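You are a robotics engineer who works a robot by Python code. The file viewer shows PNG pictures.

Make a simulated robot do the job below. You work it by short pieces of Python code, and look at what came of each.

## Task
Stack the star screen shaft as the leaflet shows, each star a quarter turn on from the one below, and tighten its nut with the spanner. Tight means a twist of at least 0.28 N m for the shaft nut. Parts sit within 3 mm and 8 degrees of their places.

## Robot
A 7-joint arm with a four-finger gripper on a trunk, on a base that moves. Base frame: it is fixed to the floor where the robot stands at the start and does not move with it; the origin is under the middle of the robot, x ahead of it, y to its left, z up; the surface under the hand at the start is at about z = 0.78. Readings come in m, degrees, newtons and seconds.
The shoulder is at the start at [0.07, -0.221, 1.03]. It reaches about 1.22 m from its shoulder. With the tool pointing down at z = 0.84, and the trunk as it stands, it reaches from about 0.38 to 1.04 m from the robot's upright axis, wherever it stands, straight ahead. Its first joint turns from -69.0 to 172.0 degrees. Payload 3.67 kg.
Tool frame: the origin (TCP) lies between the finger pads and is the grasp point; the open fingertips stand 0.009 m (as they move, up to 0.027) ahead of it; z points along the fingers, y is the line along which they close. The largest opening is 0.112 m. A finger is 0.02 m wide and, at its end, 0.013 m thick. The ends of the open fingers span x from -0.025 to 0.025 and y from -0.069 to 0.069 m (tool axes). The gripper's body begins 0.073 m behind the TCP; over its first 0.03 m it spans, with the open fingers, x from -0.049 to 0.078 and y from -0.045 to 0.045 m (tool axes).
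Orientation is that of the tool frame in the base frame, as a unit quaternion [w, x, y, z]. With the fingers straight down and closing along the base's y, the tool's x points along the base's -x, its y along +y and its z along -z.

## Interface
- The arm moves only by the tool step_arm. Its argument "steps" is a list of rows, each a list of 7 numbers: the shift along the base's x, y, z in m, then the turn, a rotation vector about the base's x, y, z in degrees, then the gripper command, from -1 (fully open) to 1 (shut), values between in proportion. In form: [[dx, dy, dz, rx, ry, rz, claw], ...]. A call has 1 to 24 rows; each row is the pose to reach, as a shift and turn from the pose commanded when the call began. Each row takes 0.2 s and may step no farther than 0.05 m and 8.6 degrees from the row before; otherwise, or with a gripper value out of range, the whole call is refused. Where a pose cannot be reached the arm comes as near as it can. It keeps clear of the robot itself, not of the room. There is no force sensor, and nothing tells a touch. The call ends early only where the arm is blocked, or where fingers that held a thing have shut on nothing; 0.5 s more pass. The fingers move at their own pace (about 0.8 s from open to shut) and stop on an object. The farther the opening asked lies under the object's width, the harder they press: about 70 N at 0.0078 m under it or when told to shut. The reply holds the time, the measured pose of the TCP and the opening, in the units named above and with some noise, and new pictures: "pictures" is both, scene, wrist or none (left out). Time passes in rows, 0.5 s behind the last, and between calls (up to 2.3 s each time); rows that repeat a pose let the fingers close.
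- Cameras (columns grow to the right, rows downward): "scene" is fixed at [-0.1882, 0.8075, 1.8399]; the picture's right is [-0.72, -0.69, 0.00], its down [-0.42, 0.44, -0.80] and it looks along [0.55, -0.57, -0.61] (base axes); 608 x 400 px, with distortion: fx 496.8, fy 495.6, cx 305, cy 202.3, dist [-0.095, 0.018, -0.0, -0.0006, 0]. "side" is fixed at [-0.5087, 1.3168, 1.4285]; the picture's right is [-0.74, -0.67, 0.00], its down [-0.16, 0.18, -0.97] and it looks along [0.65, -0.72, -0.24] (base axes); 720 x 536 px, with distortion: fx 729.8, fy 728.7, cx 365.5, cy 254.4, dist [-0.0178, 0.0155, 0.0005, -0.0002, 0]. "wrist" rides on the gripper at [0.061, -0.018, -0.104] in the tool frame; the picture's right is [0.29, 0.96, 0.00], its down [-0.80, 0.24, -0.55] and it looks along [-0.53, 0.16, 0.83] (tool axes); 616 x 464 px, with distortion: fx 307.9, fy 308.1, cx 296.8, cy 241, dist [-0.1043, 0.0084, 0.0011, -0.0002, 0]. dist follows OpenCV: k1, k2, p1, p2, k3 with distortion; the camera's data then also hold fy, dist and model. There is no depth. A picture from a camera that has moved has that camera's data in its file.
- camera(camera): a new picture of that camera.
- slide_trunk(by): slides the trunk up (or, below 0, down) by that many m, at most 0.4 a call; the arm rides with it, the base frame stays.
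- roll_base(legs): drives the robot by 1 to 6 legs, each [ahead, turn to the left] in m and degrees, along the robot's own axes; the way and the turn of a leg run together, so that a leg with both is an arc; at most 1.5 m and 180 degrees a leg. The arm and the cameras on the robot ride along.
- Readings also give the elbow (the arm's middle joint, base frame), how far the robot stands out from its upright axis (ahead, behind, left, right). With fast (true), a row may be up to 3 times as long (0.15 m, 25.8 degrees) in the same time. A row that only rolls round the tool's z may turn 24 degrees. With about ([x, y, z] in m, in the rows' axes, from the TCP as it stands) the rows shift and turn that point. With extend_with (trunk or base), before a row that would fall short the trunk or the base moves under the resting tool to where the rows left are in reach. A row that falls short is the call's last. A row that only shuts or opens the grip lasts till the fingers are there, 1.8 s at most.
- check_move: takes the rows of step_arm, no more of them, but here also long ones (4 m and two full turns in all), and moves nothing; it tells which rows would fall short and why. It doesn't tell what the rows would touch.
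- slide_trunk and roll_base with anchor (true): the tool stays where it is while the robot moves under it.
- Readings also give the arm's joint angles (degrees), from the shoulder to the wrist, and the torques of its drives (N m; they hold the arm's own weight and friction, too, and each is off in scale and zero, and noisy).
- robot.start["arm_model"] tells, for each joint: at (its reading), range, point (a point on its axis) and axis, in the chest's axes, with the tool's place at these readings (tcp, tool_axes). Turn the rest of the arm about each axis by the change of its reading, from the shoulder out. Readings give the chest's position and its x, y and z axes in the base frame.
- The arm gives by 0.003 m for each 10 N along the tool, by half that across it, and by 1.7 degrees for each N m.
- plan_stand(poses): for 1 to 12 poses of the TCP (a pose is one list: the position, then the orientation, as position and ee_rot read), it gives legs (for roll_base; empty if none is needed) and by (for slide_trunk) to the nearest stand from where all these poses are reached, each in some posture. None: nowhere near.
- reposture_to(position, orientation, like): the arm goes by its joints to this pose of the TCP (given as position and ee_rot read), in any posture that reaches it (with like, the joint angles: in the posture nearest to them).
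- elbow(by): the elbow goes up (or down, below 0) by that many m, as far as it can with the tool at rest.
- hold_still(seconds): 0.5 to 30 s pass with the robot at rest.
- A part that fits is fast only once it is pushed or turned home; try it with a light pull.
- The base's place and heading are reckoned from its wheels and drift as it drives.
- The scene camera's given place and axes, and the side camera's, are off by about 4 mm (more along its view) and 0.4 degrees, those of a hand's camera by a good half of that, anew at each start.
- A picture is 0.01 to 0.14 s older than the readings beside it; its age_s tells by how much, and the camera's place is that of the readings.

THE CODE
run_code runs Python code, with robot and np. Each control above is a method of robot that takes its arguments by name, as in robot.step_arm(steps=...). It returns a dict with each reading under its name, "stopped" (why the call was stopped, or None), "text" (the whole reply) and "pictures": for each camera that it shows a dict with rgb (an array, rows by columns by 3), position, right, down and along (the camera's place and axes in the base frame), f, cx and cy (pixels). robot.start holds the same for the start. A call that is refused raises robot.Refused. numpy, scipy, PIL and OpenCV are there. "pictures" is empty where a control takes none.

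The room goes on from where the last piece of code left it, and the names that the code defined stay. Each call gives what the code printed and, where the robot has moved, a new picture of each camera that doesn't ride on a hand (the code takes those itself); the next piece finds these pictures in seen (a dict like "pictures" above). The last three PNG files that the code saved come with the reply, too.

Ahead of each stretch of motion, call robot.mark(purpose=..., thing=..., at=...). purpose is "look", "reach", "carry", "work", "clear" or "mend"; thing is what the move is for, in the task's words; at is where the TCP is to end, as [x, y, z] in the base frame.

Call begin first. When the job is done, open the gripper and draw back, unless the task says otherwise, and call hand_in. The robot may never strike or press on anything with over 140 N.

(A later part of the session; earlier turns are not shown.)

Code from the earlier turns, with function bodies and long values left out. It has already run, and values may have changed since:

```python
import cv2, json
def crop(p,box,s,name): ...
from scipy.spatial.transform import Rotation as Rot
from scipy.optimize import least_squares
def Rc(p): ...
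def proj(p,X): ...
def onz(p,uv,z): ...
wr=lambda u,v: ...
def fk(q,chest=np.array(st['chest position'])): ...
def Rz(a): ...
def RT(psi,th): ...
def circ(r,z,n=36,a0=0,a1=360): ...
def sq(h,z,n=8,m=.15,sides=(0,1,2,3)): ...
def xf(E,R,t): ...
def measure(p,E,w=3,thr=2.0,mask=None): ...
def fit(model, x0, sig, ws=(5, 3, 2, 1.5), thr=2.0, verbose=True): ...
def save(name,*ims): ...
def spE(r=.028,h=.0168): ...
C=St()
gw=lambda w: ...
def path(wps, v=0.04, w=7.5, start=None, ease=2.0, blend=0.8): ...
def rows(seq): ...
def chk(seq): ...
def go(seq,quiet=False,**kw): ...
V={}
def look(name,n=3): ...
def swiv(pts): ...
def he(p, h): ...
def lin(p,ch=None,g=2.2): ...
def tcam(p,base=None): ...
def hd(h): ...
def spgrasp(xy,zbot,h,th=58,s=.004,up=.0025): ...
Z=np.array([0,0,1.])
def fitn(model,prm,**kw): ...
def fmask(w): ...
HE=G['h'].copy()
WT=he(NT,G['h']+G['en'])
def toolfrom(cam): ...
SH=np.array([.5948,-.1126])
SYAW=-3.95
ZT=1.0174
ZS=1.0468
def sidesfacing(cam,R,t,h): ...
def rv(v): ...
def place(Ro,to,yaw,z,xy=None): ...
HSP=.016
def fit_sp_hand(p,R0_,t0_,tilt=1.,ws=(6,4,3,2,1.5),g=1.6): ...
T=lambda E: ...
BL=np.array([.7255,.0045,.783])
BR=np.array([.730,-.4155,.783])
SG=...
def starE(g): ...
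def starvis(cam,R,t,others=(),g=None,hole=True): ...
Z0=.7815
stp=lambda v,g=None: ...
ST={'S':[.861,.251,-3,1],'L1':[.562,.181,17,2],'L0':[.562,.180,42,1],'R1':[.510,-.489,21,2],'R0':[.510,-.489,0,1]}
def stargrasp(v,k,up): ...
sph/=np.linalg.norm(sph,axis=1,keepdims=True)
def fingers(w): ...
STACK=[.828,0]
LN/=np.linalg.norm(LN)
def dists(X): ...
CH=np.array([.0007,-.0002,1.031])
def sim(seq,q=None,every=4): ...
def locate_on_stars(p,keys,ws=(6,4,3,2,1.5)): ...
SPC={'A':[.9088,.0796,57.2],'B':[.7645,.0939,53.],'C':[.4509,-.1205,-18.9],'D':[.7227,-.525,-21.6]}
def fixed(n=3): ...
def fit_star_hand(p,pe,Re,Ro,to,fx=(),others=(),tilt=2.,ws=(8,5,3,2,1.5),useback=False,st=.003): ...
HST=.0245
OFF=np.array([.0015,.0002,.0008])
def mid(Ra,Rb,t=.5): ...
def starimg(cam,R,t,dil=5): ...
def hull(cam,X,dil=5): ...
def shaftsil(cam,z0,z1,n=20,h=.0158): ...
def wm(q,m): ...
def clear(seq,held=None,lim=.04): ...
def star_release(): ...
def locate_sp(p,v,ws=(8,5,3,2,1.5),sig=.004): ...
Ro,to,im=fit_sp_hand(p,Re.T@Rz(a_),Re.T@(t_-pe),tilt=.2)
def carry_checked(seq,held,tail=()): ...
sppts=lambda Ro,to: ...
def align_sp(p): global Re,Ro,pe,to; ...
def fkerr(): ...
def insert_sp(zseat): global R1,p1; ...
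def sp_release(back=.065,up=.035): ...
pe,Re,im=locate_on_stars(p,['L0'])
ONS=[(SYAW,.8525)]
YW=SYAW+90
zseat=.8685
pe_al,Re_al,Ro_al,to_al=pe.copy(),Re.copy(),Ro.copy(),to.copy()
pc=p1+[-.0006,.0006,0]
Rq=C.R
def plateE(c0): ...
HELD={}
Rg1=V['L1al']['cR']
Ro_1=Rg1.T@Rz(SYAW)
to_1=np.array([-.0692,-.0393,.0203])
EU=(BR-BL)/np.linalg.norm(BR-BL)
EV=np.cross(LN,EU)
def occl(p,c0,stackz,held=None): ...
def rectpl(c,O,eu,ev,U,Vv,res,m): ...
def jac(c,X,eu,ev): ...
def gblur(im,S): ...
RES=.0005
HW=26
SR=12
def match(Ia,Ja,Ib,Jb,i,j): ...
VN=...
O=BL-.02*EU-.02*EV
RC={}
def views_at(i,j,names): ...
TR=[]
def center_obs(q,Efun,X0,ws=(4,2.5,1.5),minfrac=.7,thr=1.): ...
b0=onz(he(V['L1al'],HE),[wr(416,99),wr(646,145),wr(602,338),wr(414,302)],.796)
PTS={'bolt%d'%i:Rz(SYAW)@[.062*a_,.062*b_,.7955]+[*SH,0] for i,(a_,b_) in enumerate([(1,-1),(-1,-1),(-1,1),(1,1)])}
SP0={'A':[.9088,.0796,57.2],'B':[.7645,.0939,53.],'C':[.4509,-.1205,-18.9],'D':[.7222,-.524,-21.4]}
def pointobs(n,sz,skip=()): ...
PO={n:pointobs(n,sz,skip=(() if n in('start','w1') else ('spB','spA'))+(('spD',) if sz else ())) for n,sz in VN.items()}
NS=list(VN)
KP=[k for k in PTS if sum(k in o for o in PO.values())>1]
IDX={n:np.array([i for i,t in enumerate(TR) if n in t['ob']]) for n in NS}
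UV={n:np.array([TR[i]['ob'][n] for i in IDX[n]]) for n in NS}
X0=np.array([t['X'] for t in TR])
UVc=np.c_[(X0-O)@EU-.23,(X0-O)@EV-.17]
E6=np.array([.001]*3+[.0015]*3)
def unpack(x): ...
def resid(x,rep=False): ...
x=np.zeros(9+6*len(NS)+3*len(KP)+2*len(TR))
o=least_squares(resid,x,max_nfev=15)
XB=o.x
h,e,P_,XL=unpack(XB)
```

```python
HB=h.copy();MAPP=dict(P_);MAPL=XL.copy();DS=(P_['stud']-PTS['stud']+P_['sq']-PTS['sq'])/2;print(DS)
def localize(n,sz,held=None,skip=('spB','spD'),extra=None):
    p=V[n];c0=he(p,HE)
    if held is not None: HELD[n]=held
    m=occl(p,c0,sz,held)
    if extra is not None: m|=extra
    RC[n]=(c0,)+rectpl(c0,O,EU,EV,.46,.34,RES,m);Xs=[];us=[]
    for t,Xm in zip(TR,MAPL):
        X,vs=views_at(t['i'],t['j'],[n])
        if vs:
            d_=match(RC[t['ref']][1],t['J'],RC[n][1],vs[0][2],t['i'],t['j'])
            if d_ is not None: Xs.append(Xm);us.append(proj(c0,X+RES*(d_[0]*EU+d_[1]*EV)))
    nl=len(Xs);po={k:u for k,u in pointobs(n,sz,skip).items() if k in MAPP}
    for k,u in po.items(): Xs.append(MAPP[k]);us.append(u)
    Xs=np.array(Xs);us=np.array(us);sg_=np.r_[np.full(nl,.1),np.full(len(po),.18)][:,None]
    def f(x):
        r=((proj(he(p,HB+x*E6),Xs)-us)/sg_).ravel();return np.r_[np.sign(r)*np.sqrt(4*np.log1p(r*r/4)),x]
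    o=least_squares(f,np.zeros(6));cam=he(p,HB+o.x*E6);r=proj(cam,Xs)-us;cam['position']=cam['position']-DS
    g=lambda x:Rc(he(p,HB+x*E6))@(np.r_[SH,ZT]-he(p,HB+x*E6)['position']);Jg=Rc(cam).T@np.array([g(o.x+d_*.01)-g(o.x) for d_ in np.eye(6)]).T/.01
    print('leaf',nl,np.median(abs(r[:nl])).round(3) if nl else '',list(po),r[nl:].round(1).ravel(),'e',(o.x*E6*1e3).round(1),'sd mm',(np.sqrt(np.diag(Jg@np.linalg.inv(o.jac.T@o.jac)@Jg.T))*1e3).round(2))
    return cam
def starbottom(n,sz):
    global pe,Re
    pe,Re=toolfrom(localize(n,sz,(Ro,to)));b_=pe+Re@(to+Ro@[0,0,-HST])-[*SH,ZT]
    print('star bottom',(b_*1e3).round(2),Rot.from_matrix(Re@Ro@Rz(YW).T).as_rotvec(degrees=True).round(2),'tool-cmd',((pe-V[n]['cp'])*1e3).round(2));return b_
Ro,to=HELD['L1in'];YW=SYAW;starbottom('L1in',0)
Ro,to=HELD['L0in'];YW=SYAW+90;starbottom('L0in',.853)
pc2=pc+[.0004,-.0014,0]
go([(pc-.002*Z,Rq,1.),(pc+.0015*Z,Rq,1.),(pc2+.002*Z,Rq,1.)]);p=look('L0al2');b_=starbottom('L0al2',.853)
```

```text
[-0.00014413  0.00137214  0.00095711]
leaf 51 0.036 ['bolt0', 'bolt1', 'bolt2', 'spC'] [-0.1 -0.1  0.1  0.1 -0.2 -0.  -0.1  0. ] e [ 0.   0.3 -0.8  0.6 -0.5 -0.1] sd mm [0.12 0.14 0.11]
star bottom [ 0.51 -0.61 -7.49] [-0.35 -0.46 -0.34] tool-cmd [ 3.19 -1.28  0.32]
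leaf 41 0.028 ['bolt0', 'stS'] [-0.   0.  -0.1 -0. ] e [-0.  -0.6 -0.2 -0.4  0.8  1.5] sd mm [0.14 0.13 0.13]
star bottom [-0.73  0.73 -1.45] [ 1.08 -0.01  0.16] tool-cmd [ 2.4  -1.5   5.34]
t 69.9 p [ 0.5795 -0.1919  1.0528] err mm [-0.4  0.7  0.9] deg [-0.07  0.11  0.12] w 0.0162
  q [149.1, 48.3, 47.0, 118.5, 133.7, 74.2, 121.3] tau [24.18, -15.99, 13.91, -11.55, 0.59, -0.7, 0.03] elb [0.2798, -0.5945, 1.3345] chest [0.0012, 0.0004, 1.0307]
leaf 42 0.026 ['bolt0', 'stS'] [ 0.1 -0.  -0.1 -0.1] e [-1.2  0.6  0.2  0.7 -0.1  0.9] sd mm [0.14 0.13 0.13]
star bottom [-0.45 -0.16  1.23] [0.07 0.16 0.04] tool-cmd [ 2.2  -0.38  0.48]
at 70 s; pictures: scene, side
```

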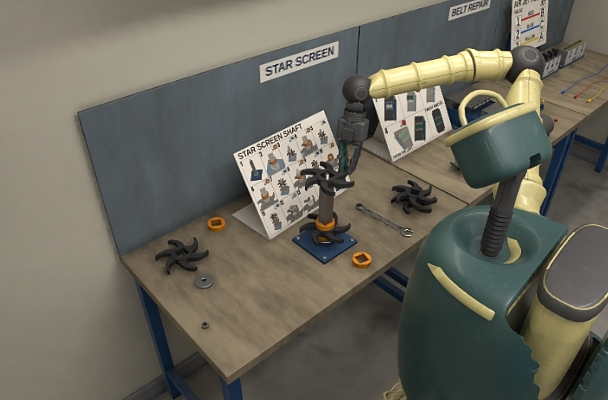

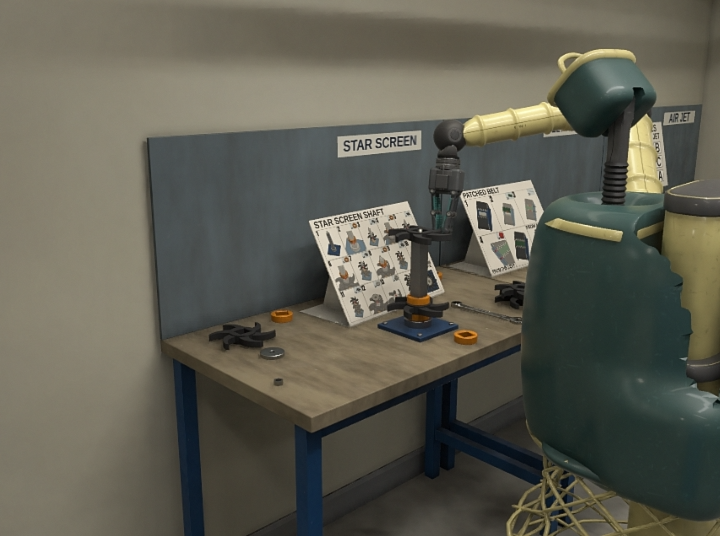

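```python
def cmd_for(target,yaw,H,ftilt=0.):
    # command that puts the held part's bottom centre at target with the given yaw
    er=Rot.from_matrix(Re@Ro@Rz(yaw).T).as_rotvec(degrees=True);dR=rv(-er*[ftilt,ftilt,1])
    return C.p+(target-(pe+dR@Re@(to+Ro@[0,0,-H]))),dR@C.R
p1,R1=cmd_for(np.r_[SH,ZT]+[.00025,-.0007,0],YW-.4,HST);print((p1-C.p)*1e3)
go([(p1+.001*Z,R1,1.),(p1-.001*Z,R1,1.),(p1-.004*Z,R1,1.),(p1-.006*Z,R1,1.)]);print(fkerr()*1e3);p=look('L0in2');b_=starbottom('L0in2',.853)
```

```text
[ 0.09433533 -0.44611925 -1.22548309]
t 71.2 p [ 0.5808 -0.1904  1.045 ] err mm [0.8 2.6 0.3] deg [-0.01 -0.32  0.  ] w 0.0162
  q [148.8, 48.4, 46.5, 119.2, 132.9, 73.0, 122.0] tau [25.49, -16.99, 13.78, -9.77, 0.65, -0.85, 0.11] elb [0.2789, -0.5917, 1.331] chest [0.0011, 0.0008, 1.0307]
[ 0.75688781  3.16908757 -0.02751394]
leaf 40 0.034 ['bolt0', 'stS'] [-0.   0.1 -0.1  0.1] e [ 0.4 -1.9 -0.5 -2.7  0.2 -0.8] sd mm [0.14 0.13 0.13]
star bottom [ 0.32 -0.22 -7.  ] [ 0.23 -0.09 -0.49] tool-cmd [ 2.    0.02 -0.81]
at 71 s; pictures: scene, side
```

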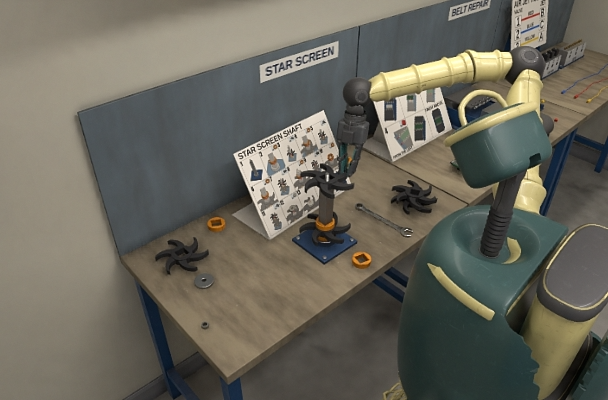

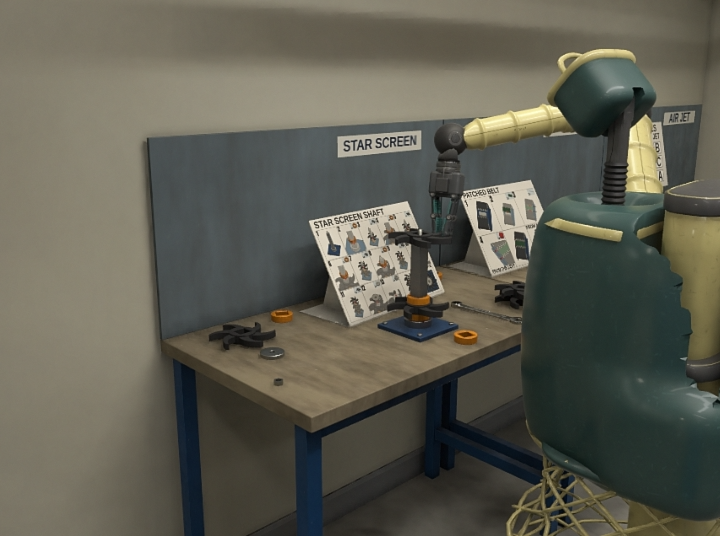

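```python
pb=p1-(ZT-zseat-.0006)*Z
robot.mark(purpose='carry',thing='star',at=pb.tolist())
go(path([(C.p-.02*Z,None,None,.01),(pb+.012*Z,None,None,.018),(pb,None,None,.008)]));print(fkerr()*1e3)
p=look('L0dn');b_=starbottom('L0dn',.853);crop(p,(0,0,616,464),2,'a.png');crop(fixed()[1],(380,260,480,350),9,'b.png')
```

```text
t 73.9 p [ 0.5798 -0.1925  0.9043] err mm [-0.2  0.5  1.9] deg [0.1  0.02 0.13] w 0.0162
  q [140.0, 48.4, 40.8, 124.7, 122.0, 60.6, 124.8] tau [27.56, -16.09, 11.57, -9.96, -0.09, -0.28, 0.1] elb [0.3262, -0.5961, 1.2894] chest [0.0011, 0.0007, 1.0309]
[1.17798845 1.97333322 1.30477982]
leaf 15 0.043 ['bolt0'] [-0.1  0.1] e [ 0.4  1.1 -1.1 -0.6  1.   0.8] sd mm [0.27 0.16 0.23]
star bottom [   0.36   -0.83 -147.25] [ 0.18  0.14 -0.41] tool-cmd [ 2.29 -0.57  1.37]
at 74 s; pictures: scene, side, a.png, b.png
```

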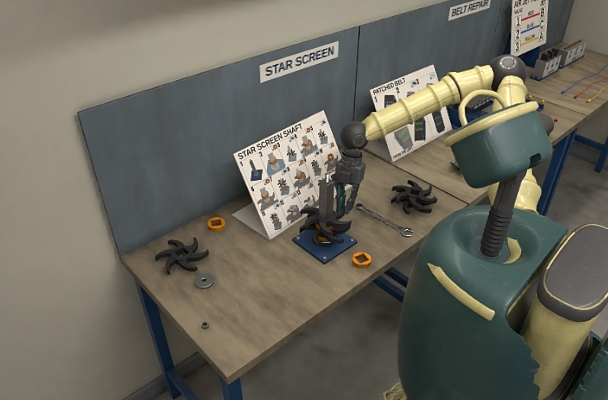

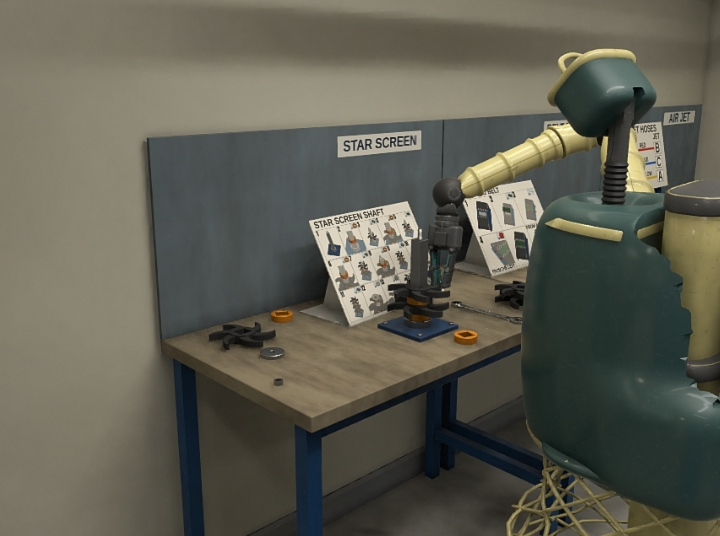

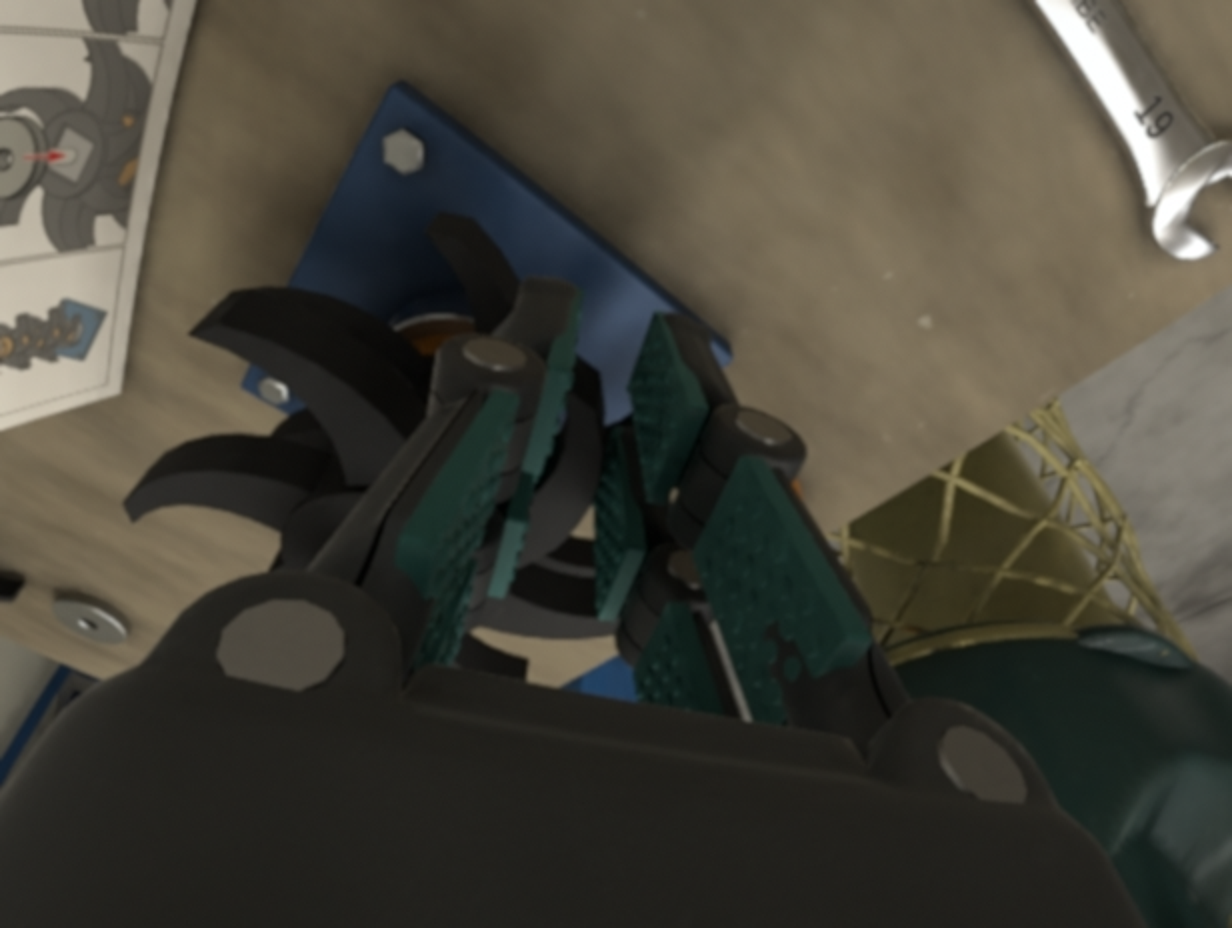

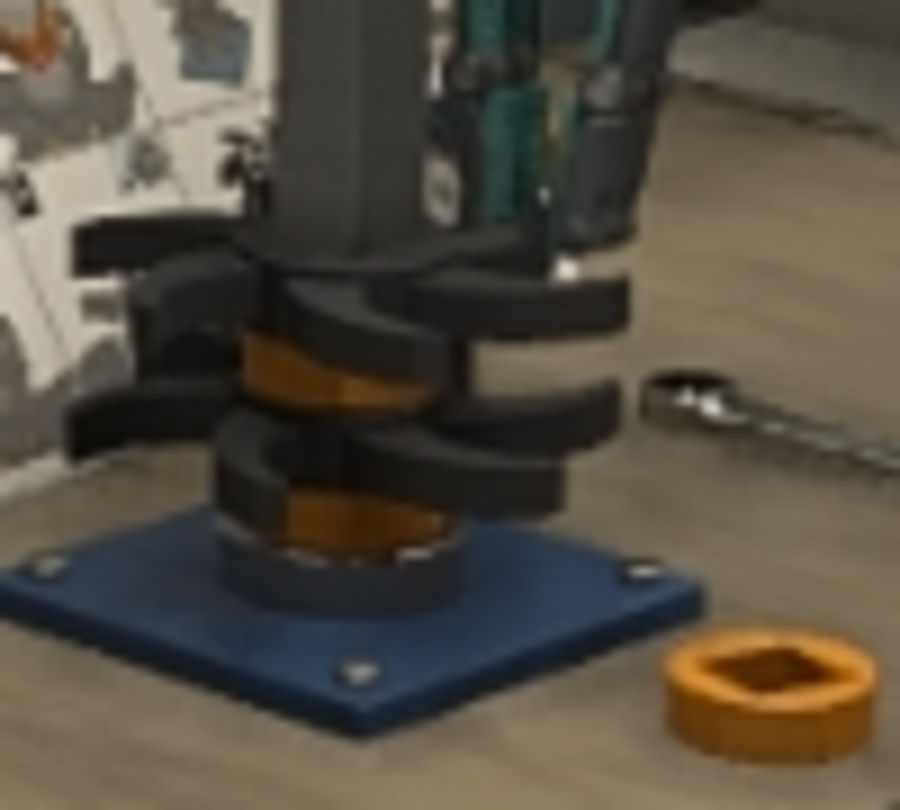

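```python
ONS=[(SYAW-.8,.853),(SYAW+89.6,.894)];STACK[:]=[.894,1]
for HP in (-15,-25):
    pg,Rg=spgrasp(SPC['E'],Z0,HP,s=.003,up=.002);pg-=[.002,.0015,.002]
    pre=pg+.03*Z-.012*hd(HP)
    s,w0=star_release()
    seq=s+path(w0+[((.64,-.37,.94),RT(-50,15),gw(.06)),(pre+.025*Z-.05*hd(HP),RT(HP-3,53),gw(.078)),(pre,Rg,gw(.078),.025)],start=s[-1])
    clear(seq+[(pg,Rg,gw(.074))]);q=sim(seq)
    tail=[(pg,Rg,0),(np.array([.74,-.44,.98]),RT(HP-10,58),0),(np.r_[SH,1.1],RT(HP-35.7,58),0),(np.r_[SH,.93],RT(HP-35.7,58),0)]
    sim(path(tail,start=seq[-1]),q,6);print(robot.check_move(steps=rows(seq[1::2]+tail))['text'])
```

```text
19 {('body', 'shaft'): (0.0166, 0), ('fing', 'shaft'): (0.0276, 0), ('fing', 'stack'): (0.0, 0), ('fing', 'leaf'): (0.0081, 12), ('body', 'leaf'): (0.0327, 18), ('fing', 'table'): (0.0016, 18), ('body', 'table'): (0.0318, 18)}
3 [ 0.59  -0.222  0.937] [143.  50.  41. 123. 122.  66. 120.] elb [ 0.3  -0.61  1.3 ] sw 62 d_shaft 0.141
7 [ 0.64  -0.363  0.938] [149.  54.  33. 121. 100.  74. 101.] elb [ 0.26 -0.63  1.29] sw 63 d_shaft 0.192
11 [ 0.725 -0.448  0.9  ] [147.  60.  26. 120.  67.  61.  92.] elb [ 0.25 -0.66  1.24] sw 63 d_shaft 0.243
15 [ 0.811 -0.512  0.859] [137.  64.  26. 113.  35.  45.  93.] elb [ 0.26 -0.68  1.18] sw 63 d_shaft 0.294
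17 [ 0.835 -0.519  0.846] [133.  63.  28. 109.  29.  42.  96.] elb [ 0.28 -0.68  1.18] sw 62 d_shaft 0.359
5 [ 0.762 -0.457  0.947] [145.  63.  28. 123.  40.  61.  96.] elb [ 0.24 -0.68  1.22] sw 67 d_shaft 0.271
11 [ 0.667 -0.275  1.041] [146.  42.  43. 133.  64.  88. 120.] elb [ 0.32 -0.55  1.35] sw 55 d_shaft 0.142
17 [ 0.595 -0.113  1.054] [143.  20.  56. 129.  89. 100. 141.] elb [ 0.38 -0.37  1.42] sw 42 d_shaft 0.150
21 [ 0.595 -0.113  0.93 ] [134.  15.  50. 132.  82.  97. 154.] elb [ 0.46 -0.33  1.37] sw 42 d_shaft 0.157
every row is in reach
18 {('body', 'shaft'): (0.0166, 0), ('fing', 'shaft'): (0.0276, 0), ('fing', 'stack'): (0.0, 0), ('fing', 'leaf'): (0.0009, 13), ('body', 'leaf'): (0.0123, 17), ('fing', 'table'): (0.0016, 17), ('body', 'table'): (0.0318, 17), ('fing', 'board'): (0.0378, 17)}
3 [ 0.59  -0.224  0.937] [143.  50.  41. 123. 122.  66. 120.] elb [ 0.3  -0.61  1.3 ] sw 62 d_shaft 0.141
7 [ 0.643 -0.366  0.937] [149.  54.  32. 121.  99.  74. 101.] elb [ 0.26 -0.63  1.29] sw 62 d_shaft 0.193
11 [ 0.742 -0.454  0.894] [144.  56.  25. 119.  62.  62. 100.] elb [ 0.27 -0.65  1.26] sw 59 d_shaft 0.240
15 [ 0.83  -0.513  0.85 ] [133.  58.  25. 111.  33.  52. 106.] elb [ 0.31 -0.65  1.21] sw 57 d_shaft 0.282
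16 [ 0.837 -0.516  0.846] [132.  57.  26. 110.  32.  51. 106.] elb [ 0.31 -0.65  1.2 ] sw 57 d_shaft 0.332
5 [ 0.762 -0.456  0.947] [144.  56.  27. 122.  43.  68. 107.] elb [ 0.27 -0.65  1.26] sw 60 d_shaft 0.242
11 [ 0.667 -0.275  1.041] [146.  37.  42. 129.  71.  92. 127.] elb [ 0.33 -0.51  1.37] sw 50 d_shaft 0.125
17 [ 0.595 -0.113  1.054] [143.  17.  54. 125.  96. 103. 146.] elb [ 0.39 -0.34  1.42] sw 40 d_shaft 0.139
21 [ 0.595 -0.113  0.93 ] [134.  12.  49. 127.  90.  99. 158.] elb [ 0.46 -0.3   1.37] sw 40 d_shaft 0.151
every row is in reach
at 74 s; pictures: scene, side
```

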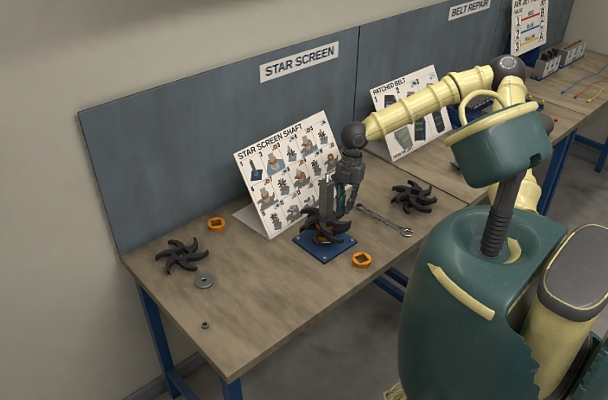

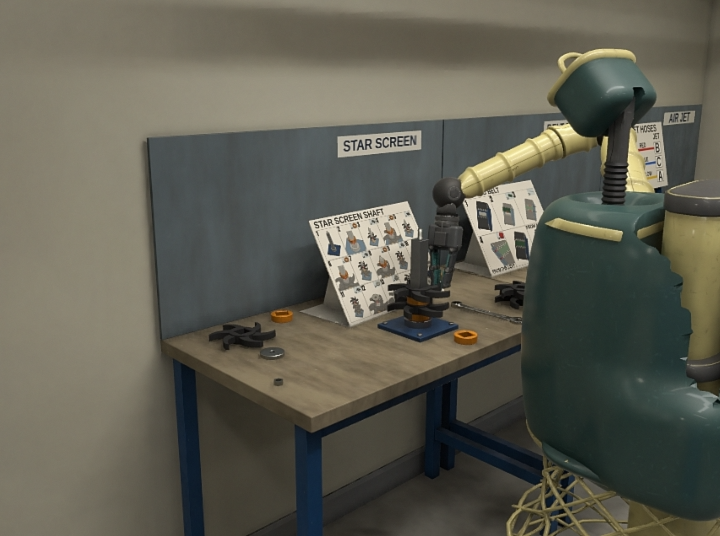

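```python
HP=-14
pg,Rg=spgrasp(SPC['E'],Z0,HP,s=.003,up=.002);pg-=[.002,.0015,.002]
pre=pg+.03*Z-.012*hd(HP)
s,w0=star_release()
seq=s+path(w0+[((.645,-.41,.94),RT(-48,18),gw(.06)),((.775,-.518,.875),RT(HP-3,52),gw(.076)),(pre,Rg,gw(.076),.025)],start=s[-1])
clear(seq+[(pg,Rg,gw(.074))]);chk(seq)
assert min(dists(fingers(.076)@R.T+p_)['leaf'] for p_,R,g in seq)>.025
robot.mark(purpose='reach',thing='spacer',at=pg.tolist())
go(seq);p=look('Epre');crop(p,(0,0,616,464),2,'a.png')
t_,a_,im=locate_sp(p,SPC['E']);save('b.png',im);pe,Re=toolfrom(he(p,HE));print((pe-C.p)*1e3,fkerr()*1e3)
```

```text
20 {('body', 'shaft'): (0.0166, 0), ('fing', 'shaft'): (0.0276, 0), ('fing', 'stack'): (0.0, 0), ('fing', 'leaf'): (0.0289, 13), ('fing', 'table'): (0.0016, 19), ('body', 'leaf'): (0.0347, 19), ('body', 'table'): (0.0318, 19)}
19 every row is in reach
t 78.8 p [ 0.8342 -0.5196  0.8445] err mm [-1.2 -0.7 -1.7] deg [-0.01  0.02 -0.19] w 0.0754
  q [132.0, 64.4, 28.8, 109.6, 29.6, 42.1, 94.3] tau [27.58, -23.26, 16.23, -4.9, -0.79, -0.21, 0.0] elb [0.2705, -0.6864, 1.1677] chest [-0.0, -0.0016, 1.0305]
t=[ 0.85399 -0.52219  0.79661] a=-58.87406
  pts ['36/36:0.19', '50/52:0.25']
[ 0.43836384  0.47124917 -0.53885234] [-1.55093213 -0.9654194   0.58646927]
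at 79 s; pictures: scene, side, a.png, b.png
```

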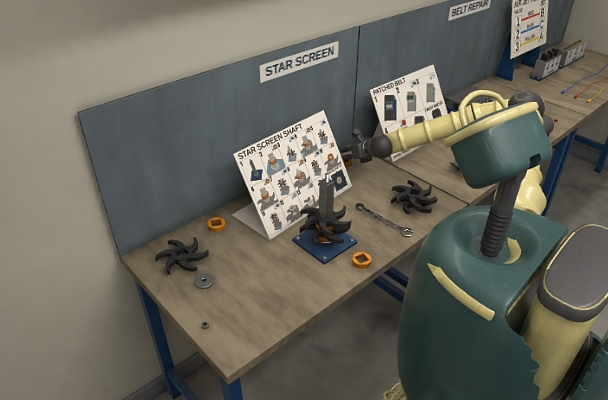

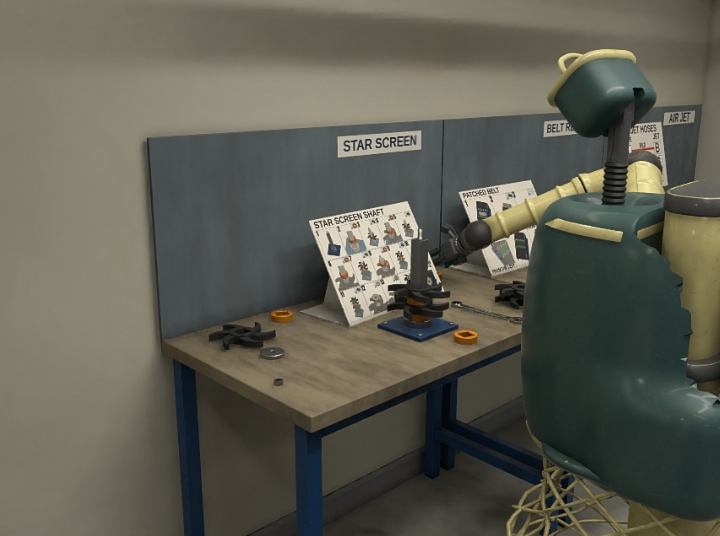

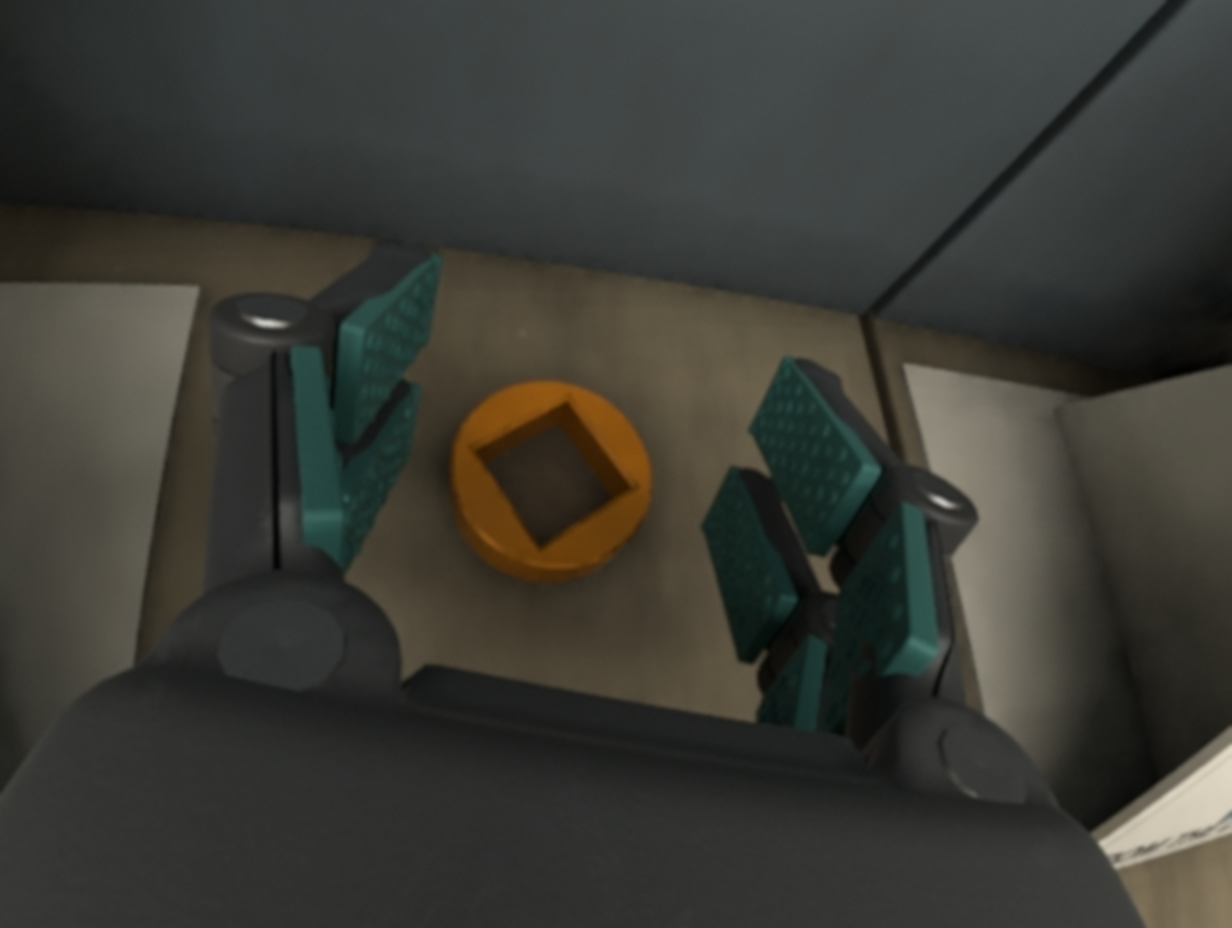

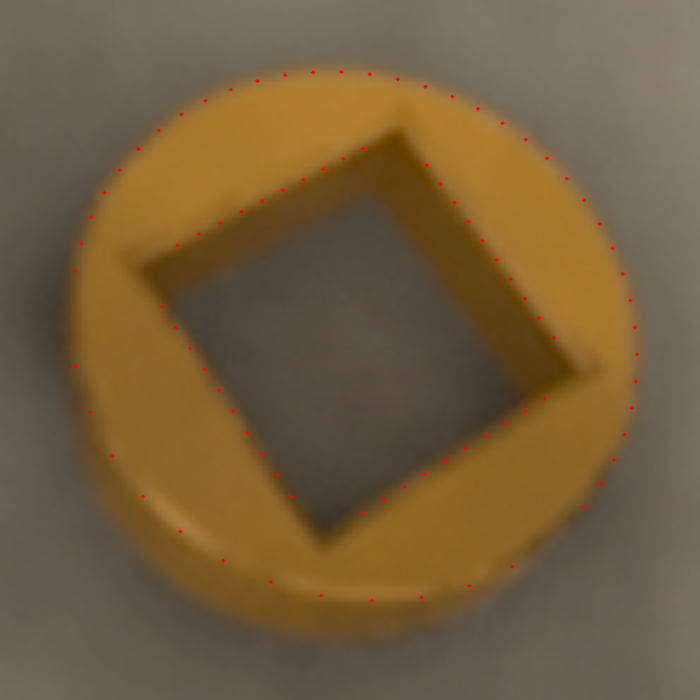

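```python
pg,Rg=spgrasp(t_,t_[2]-HSP,HP,s=.003,up=.003);offp=pe-C.p;offR=Re@C.R.T;pg=pg-offp;print(pg)
go(path([(pg+.012*Z,Rg,gw(.074),.02),(pg,Rg,gw(.072),.012)])+[(pg,Rg,gw(.050))])
p=look('Eg');Re=offR@C.R;pe=C.p+offp;assert abs(p['w']-.0577)<.001
Ro,to,im=fit_sp_hand(p,Re.T@Rz(a_),Re.T@(t_-pe),tilt=.2);save('b.png',im);print(Re.T@(t_-pe))
YW=SYAW-90;pp,Rp=place(Ro,to,YW,ZT+.003+HSP);pp-=[.002,0,.0015];pb=place(Ro,to,YW,STACK[0]+HSP)[0]
seq=path([(C.p+[-.012,0,.05],None,None,.025),((.74,-.485,.98),mid(C.R,Rp,.2),None),((.665,-.35,1.06),mid(C.R,Rp,.6),None),(pp+[.02,-.07,.058],Rp,None),(pp+.044*Z,Rp,None,.03),(pp,Rp,None,.015)])
print(len(seq));carry_checked(seq,sppts(Ro,to),[(pb,Rp,C.g)])
assert min(dists(fingers(.058)@R.T+p_)['leaf'] for p_,R,g in seq)>.025
robot.mark(purpose='carry',thing='spacer',at=pb.tolist());del SPC['E']
go(seq);p=look('Eal');align_sp(p)
def spbottom(n,sz):
    pe2,Re2=toolfrom(localize(n,sz));print('by leaflet',((pe2+Re2@(to+Ro@[0,0,-HSP])-[*SH,ZT])*1e3).round(2),Rot.from_matrix(Re2@Ro@Rz(YW).T).as_rotvec(degrees=True).round(2));return pe2,Re2
pe2,Re2=spbottom('Eal',.895)
```

```text
[ 0.84836314 -0.52136453  0.81884608]
t 80.6 p [ 0.8484 -0.5218  0.8186] err mm [ 0.  -0.4 -0.2] deg [ 0.02 -0.09 -0.03] w 0.0577
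  q [127.6, 63.1, 30.4, 107.0, 26.7, 40.6, 97.3] tau [26.98, -20.08, 15.2, -4.82, -0.69, -0.18, 0.19] elb [0.2885, -0.6771, 1.1582] chest [-0.0002, -0.0016, 1.0305]
t=[-0.01759 -0.00006  0.01567] r=[-0.15748  0.2184   0.07667]
  pts ['72/92:0.18', '41/52:0.28']
[-0.01558521 -0.0000599   0.01601745]
22
22 {('body', 'leaf'): (0.0349, 0), ('body', 'table'): (0.0385, 0), ('fing', 'table'): (0.0063, 0), ('held', 'table'): (0.0019, 0), ('held', 'shaft'): (0.0015, 21), ('fing', 'shaft'): (0.0065, 21)}
every row is in reach
t 85.4 p [ 0.5908 -0.1096  1.0575] err mm [ 0.7 -0.1 -0.6] deg [-0.14  0.07 -0.26] w 0.0577
  q [145.7, 18.6, 55.0, 129.2, 89.8, 97.9, 140.3] tau [25.14, 2.2, 8.85, -11.4, -0.87, 0.8, -0.02] elb [0.3699, -0.3567, 1.4342] chest [-0.0001, -0.0014, 1.03]
t=[-0.01723 -0.00006  0.01535] r=[-0.27067 -0.03359  0.36091]
  pts ['71/92:0.12', '41/52:0.15']
e=[ 0.00051 -0.00041 -0.00093  0.00102 -0.00269  0.00189] rs=0.00503 hs=0.01551
  pts ['21/24:0.12', '14/56:0.59']
tool-cmd [2.74888667 0.53758812 2.37947645] [ 0.19373221 -0.04457507 -0.20538525]
spacer bottom [0.63900621 0.72605449 4.35608825] [0.17921347 0.22718114 0.15597979]
leaf 145 0.033 ['stR1'] [0.1 0. ] e [-0.9  0.4 -0.4  2.   1.6  0.2] sd mm [0.06 0.05 0.08]
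by leaflet [ 0.64 -0.1   2.85] [-0.04  0.31  0.01]
at 85 s; pictures: scene, side, b.png, a.png
```

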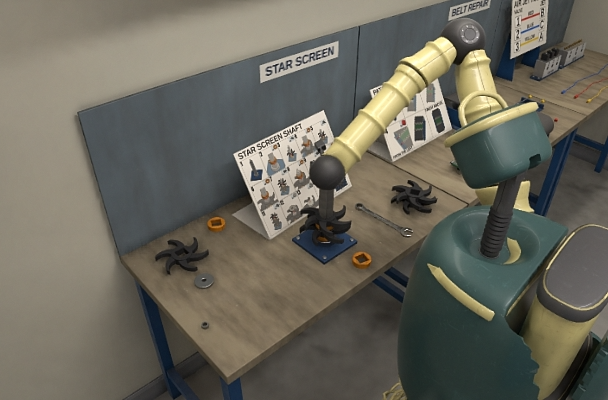

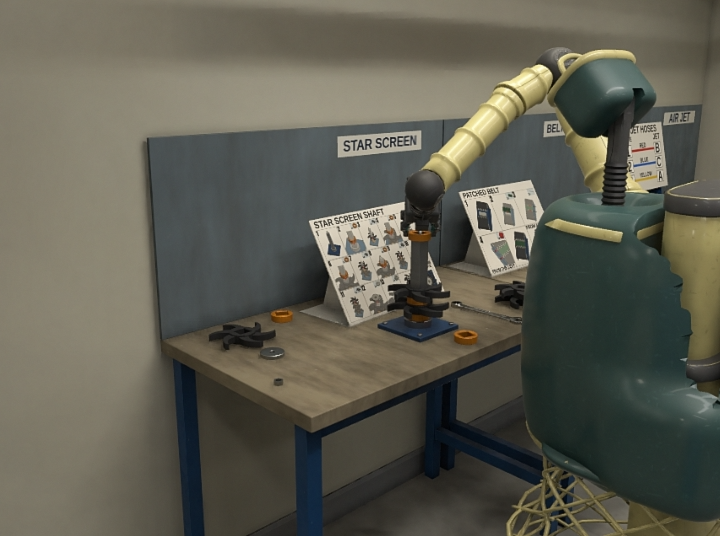

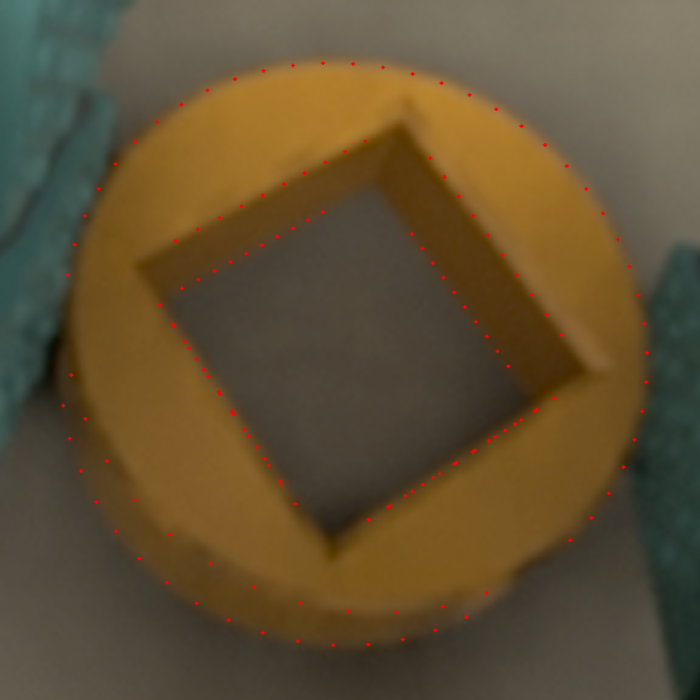

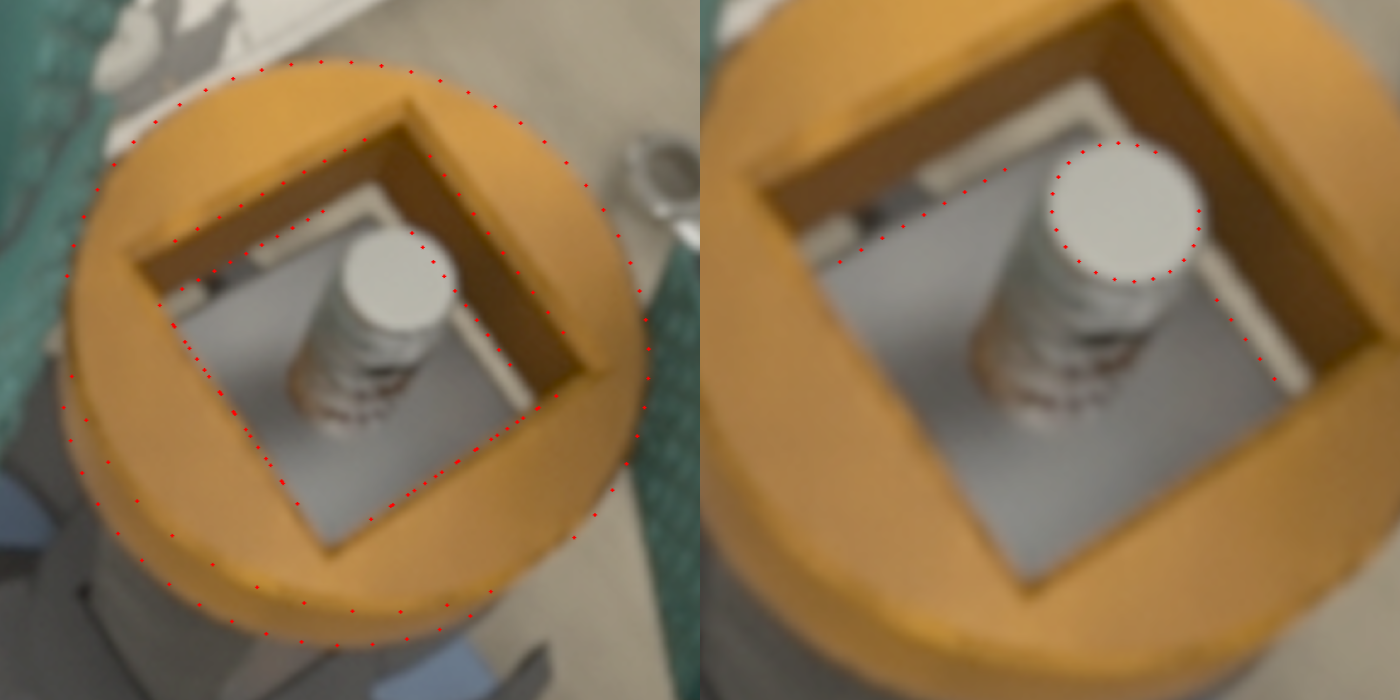

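```python
pe,Re=pe2+[0,.0002,0],Re2
insert_sp(STACK[0]+.0005)
p=look('Edn');spbottom('Edn',.895);crop(p,(0,0,616,464),2,'a.png')
```

```text
t 86.4 p [ 0.5906 -0.1083  1.049 ] err mm [1.2 1.3 0.8] deg [-0.12  0.24 -0.11] w 0.0577
  q [145.1, 18.2, 54.6, 129.6, 89.5, 97.7, 141.3] tau [25.92, 2.69, 9.67, -10.61, -0.97, 0.87, -0.01] elb [0.3776, -0.3568, 1.4309] chest [-0.0001, -0.0012, 1.03]
t=[-0.01716 -0.00012  0.01534] r=[ 0.22487  0.24812 -0.02047]
  pts ['67/92:0.15', '43/52:0.19']
dz 0.00046314110082690263 [ 0.8  0.5  0.8  0.8 -0.1  0.1  0. ]
t 88.4 p [ 0.5896 -0.1077  0.9341] err mm [0.2 1.9 1.8] deg [ 0.07  0.04 -0.07] w 0.0577
  q [135.9, 13.2, 49.4, 132.3, 82.6, 95.4, 153.9] tau [23.69, 2.36, 8.14, -4.36, 0.95, -0.21, -0.1] elb [0.4423, -0.3116, 1.3827] chest [-0.0, -0.0011, 1.0306]
fkerr [-0.35512649 -0.02104524  2.87644492]
leaf 38 0.061 ['stR1'] [-0.1  0.4] e [ 0.4 -0.5 -0.3 -0.2 -0.2  0.8] sd mm [0.17 0.14 0.15]
by leaflet [  -1.14   -0.17 -121.8 ] [ 0.03  0.   -0.  ]
at 88 s; pictures: scene, side, a.png
```

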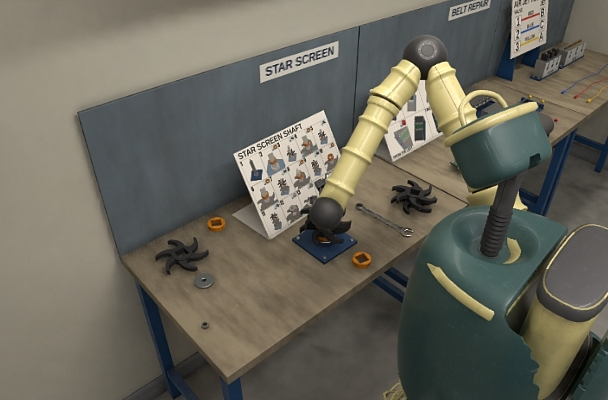

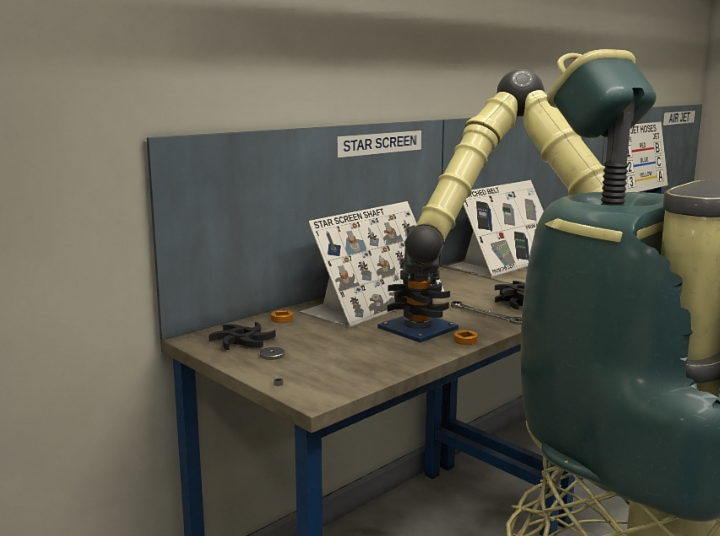

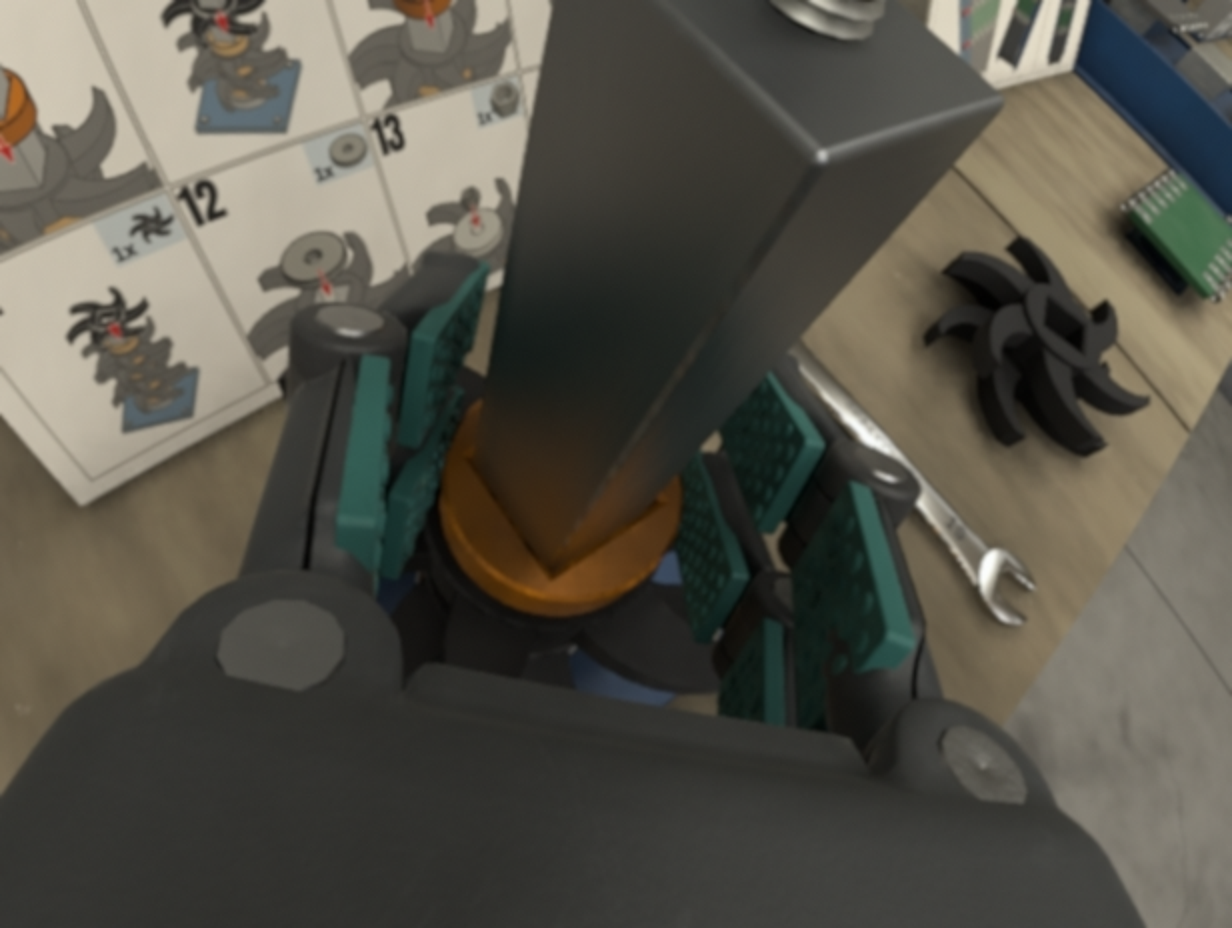

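```python
ST['S'][:2]=list(MAPP['stS'][:2]-DS[:2])
KK=-2
pg,Rg,hx=stargrasp(ST['S'],KK,0.002);pg-=OFF;s,w0=sp_release()
seq=s+path(w0+[((.58,.06,.975),mid(C.R,Rg,.3),gw(.055)),(pg+[-.05,0,.075],mid(C.R,Rg,.9),gw(.03)),(pg+.05*Z,Rg,gw(.028)),(pg+.028*Z,Rg,gw(.028),.02)],start=s[-1])
print(KK,hx);clear(seq);q=sim(seq,every=4)
Rs_,ts_=stp(ST['S']);Ro_,to_=Rg.T@Rs_,Rg.T@(ts_-pg);pp,Rp=place(Ro_,to_,SYAW,ZT+.07)
tail=[(pg,Rg,0),(pg+[-.1,0,.2],Rg,0),(pp,Rp,0),(pp-.15*Z,Rp,0)];q=sim(path(tail,start=seq[-1]),q,every=6)
print(robot.check_move(steps=rows(seq[1::2]+tail))['text'])
```

```text
-2 -97.55861121415612
19 {('body', 'shaft'): (0.0245, 1), ('fing', 'shaft'): (0.0082, 0), ('fing', 'stack'): (0.0089, 0), ('fing', 'S'): (0.0108, 18), ('fing', 'table'): (0.029, 18)}
3 [ 0.572 -0.089  0.948] [137.  12.  52. 133.  86.  96. 155.] elb [ 0.44 -0.3   1.39] sw 39 d_shaft 0.168
7 [0.57  0.022 0.973] [134.   8.  63. 121. 101.  95. 158.] elb [ 0.45 -0.26  1.38] sw 44 d_shaft 0.216
11 [0.662 0.116 0.937] [123.   8.  67. 102. 107.  84. 162.] elb [ 0.51 -0.26  1.3 ] sw 54 d_shaft 0.192
15 [0.776 0.184 0.883] [110.   9.  71.  83. 111.  71. 163.] elb [ 0.56 -0.26  1.19] sw 66 d_shaft 0.122
18 [0.815 0.185 0.842] [105.   9.  71.  78. 112.  67. 161.] elb [ 0.58 -0.27  1.15] sw 68 d_shaft 0.096
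5 [0.735 0.185 0.973] [116.  12.  73.  88. 119.  70. 167.] elb [ 0.54 -0.29  1.25] sw 64 d_shaft 0.091
11 [0.633 0.014 1.052] [130.  32.  70. 110. 125.  71. 167.] elb [ 0.43 -0.46  1.32] sw 64 d_shaft 0.209
17 [ 0.543 -0.175  1.071] [138.  56.  67. 124. 125.  81. 162.] elb [ 0.3  -0.63  1.26] sw 77 d_shaft 0.234
21 [ 0.543 -0.176  0.946] [131.  57.  61. 131. 113.  71. 165.] elb [ 0.32 -0.64  1.22] sw 75 d_shaft 0.167
every row is in reach
at 88 s; pictures: scene, side
```

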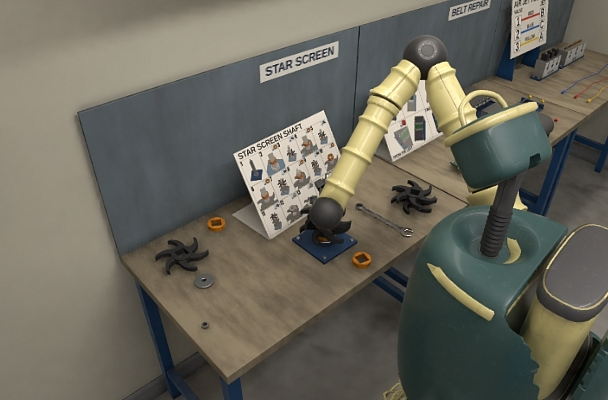

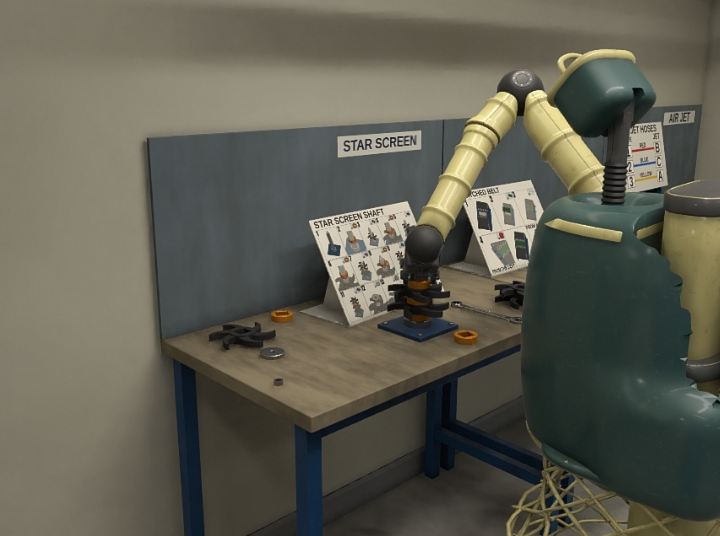

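```python
robot.mark(purpose='reach',thing='star',at=pg.tolist())
s,w0=sp_release()
seq=s+path(w0+[((.58,.06,.975),mid(C.R,Rg,.3),gw(.055)),(pg+[-.05,0,.075],mid(C.R,Rg,.9),gw(.03)),(pg+.052*Z,Rg,gw(.028)),(pg+.034*Z,Rg,gw(.028),.02)],start=s[-1])
go(seq)
def forearm(): 
    pts=fk(np.array(C.last['joint angles']),CH)[2];f=pts[3]+(pts[5]-pts[3])*np.linspace(0,1,30)[:,None]
    return np.sqrt(np.sum((f[:,:2]-SH)**2,1)+np.maximum(f[:,2]-1.047,0)**2).min(),swiv(pts)
print(forearm())
if forearm()[0]<.125:
    r=robot.elbow(by=.08);C.last=r;print(r['text']);print(forearm(),np.array(r['position'])-C.p)
p=look('Spre');pe,Re,im=locate_on_stars(p,['S']);save('a.png',im);print(fkerr()*1e3)
```

```text
t 92.7 p [0.8168 0.1873 0.8496] err mm [2.3 2.1 1.8] deg [ 0.16  0.16 -0.09] w 0.0275
  q [105.2, 8.6, 71.3, 77.3, 112.5, 67.5, 160.7] tau [46.03, 2.88, 14.6, -5.98, 0.12, -0.67, 0.11] elb [0.5741, -0.2672, 1.1559] chest [-0.0002, -0.0012, 1.0308]
(np.float64(0.10029805958507755), np.float64(68.02771298949958))
clock: 94.0
position: [0.8164, 0.1855, 0.8488]
ee_rot: [0.072, -0.655, 0.75, 0.064]
gripper_width: 0.0275
joint angles: [115.6, 3.4, 54.6, 77.3, 130.7, 56.8, 153.3]
joint torques: [44.67, 7.82, 12.21, -10.9, 0.27, -0.63, -0.12]
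elbow: [0.5514, -0.2238, 1.2342]
trunk travel left (down, up): [-0.478, 0.362]
robot x, y, heading: [-0.0018, 0.0036, 0.2]
stands out: [0.877, 0.28, 0.3, 0.314]
chest position: [0.0002, -0.0013, 1.0303]
chest axes: [[1.0, -0.0001, -0.0005], [0.0001, 1.0, 0.0004], [0.0005, -0.0004, 1.0]]
(np.float64(0.1399432332918974), np.float64(48.62373427428792)) [0.00186511 0.00026746 0.00104539]
e=[-0.00037  0.0006   0.0005   0.00054  0.00175 -0.00159]
  pts ['82/146:0.16']
tool-cmd [4.24 1.04 2.04] [0.1  0.05 0.08]  cam-cmd [4.19 0.28 2.01]
[ 2.39216458 -0.68905944  1.29962938]
at 94 s; pictures: scene, side, a.png
```

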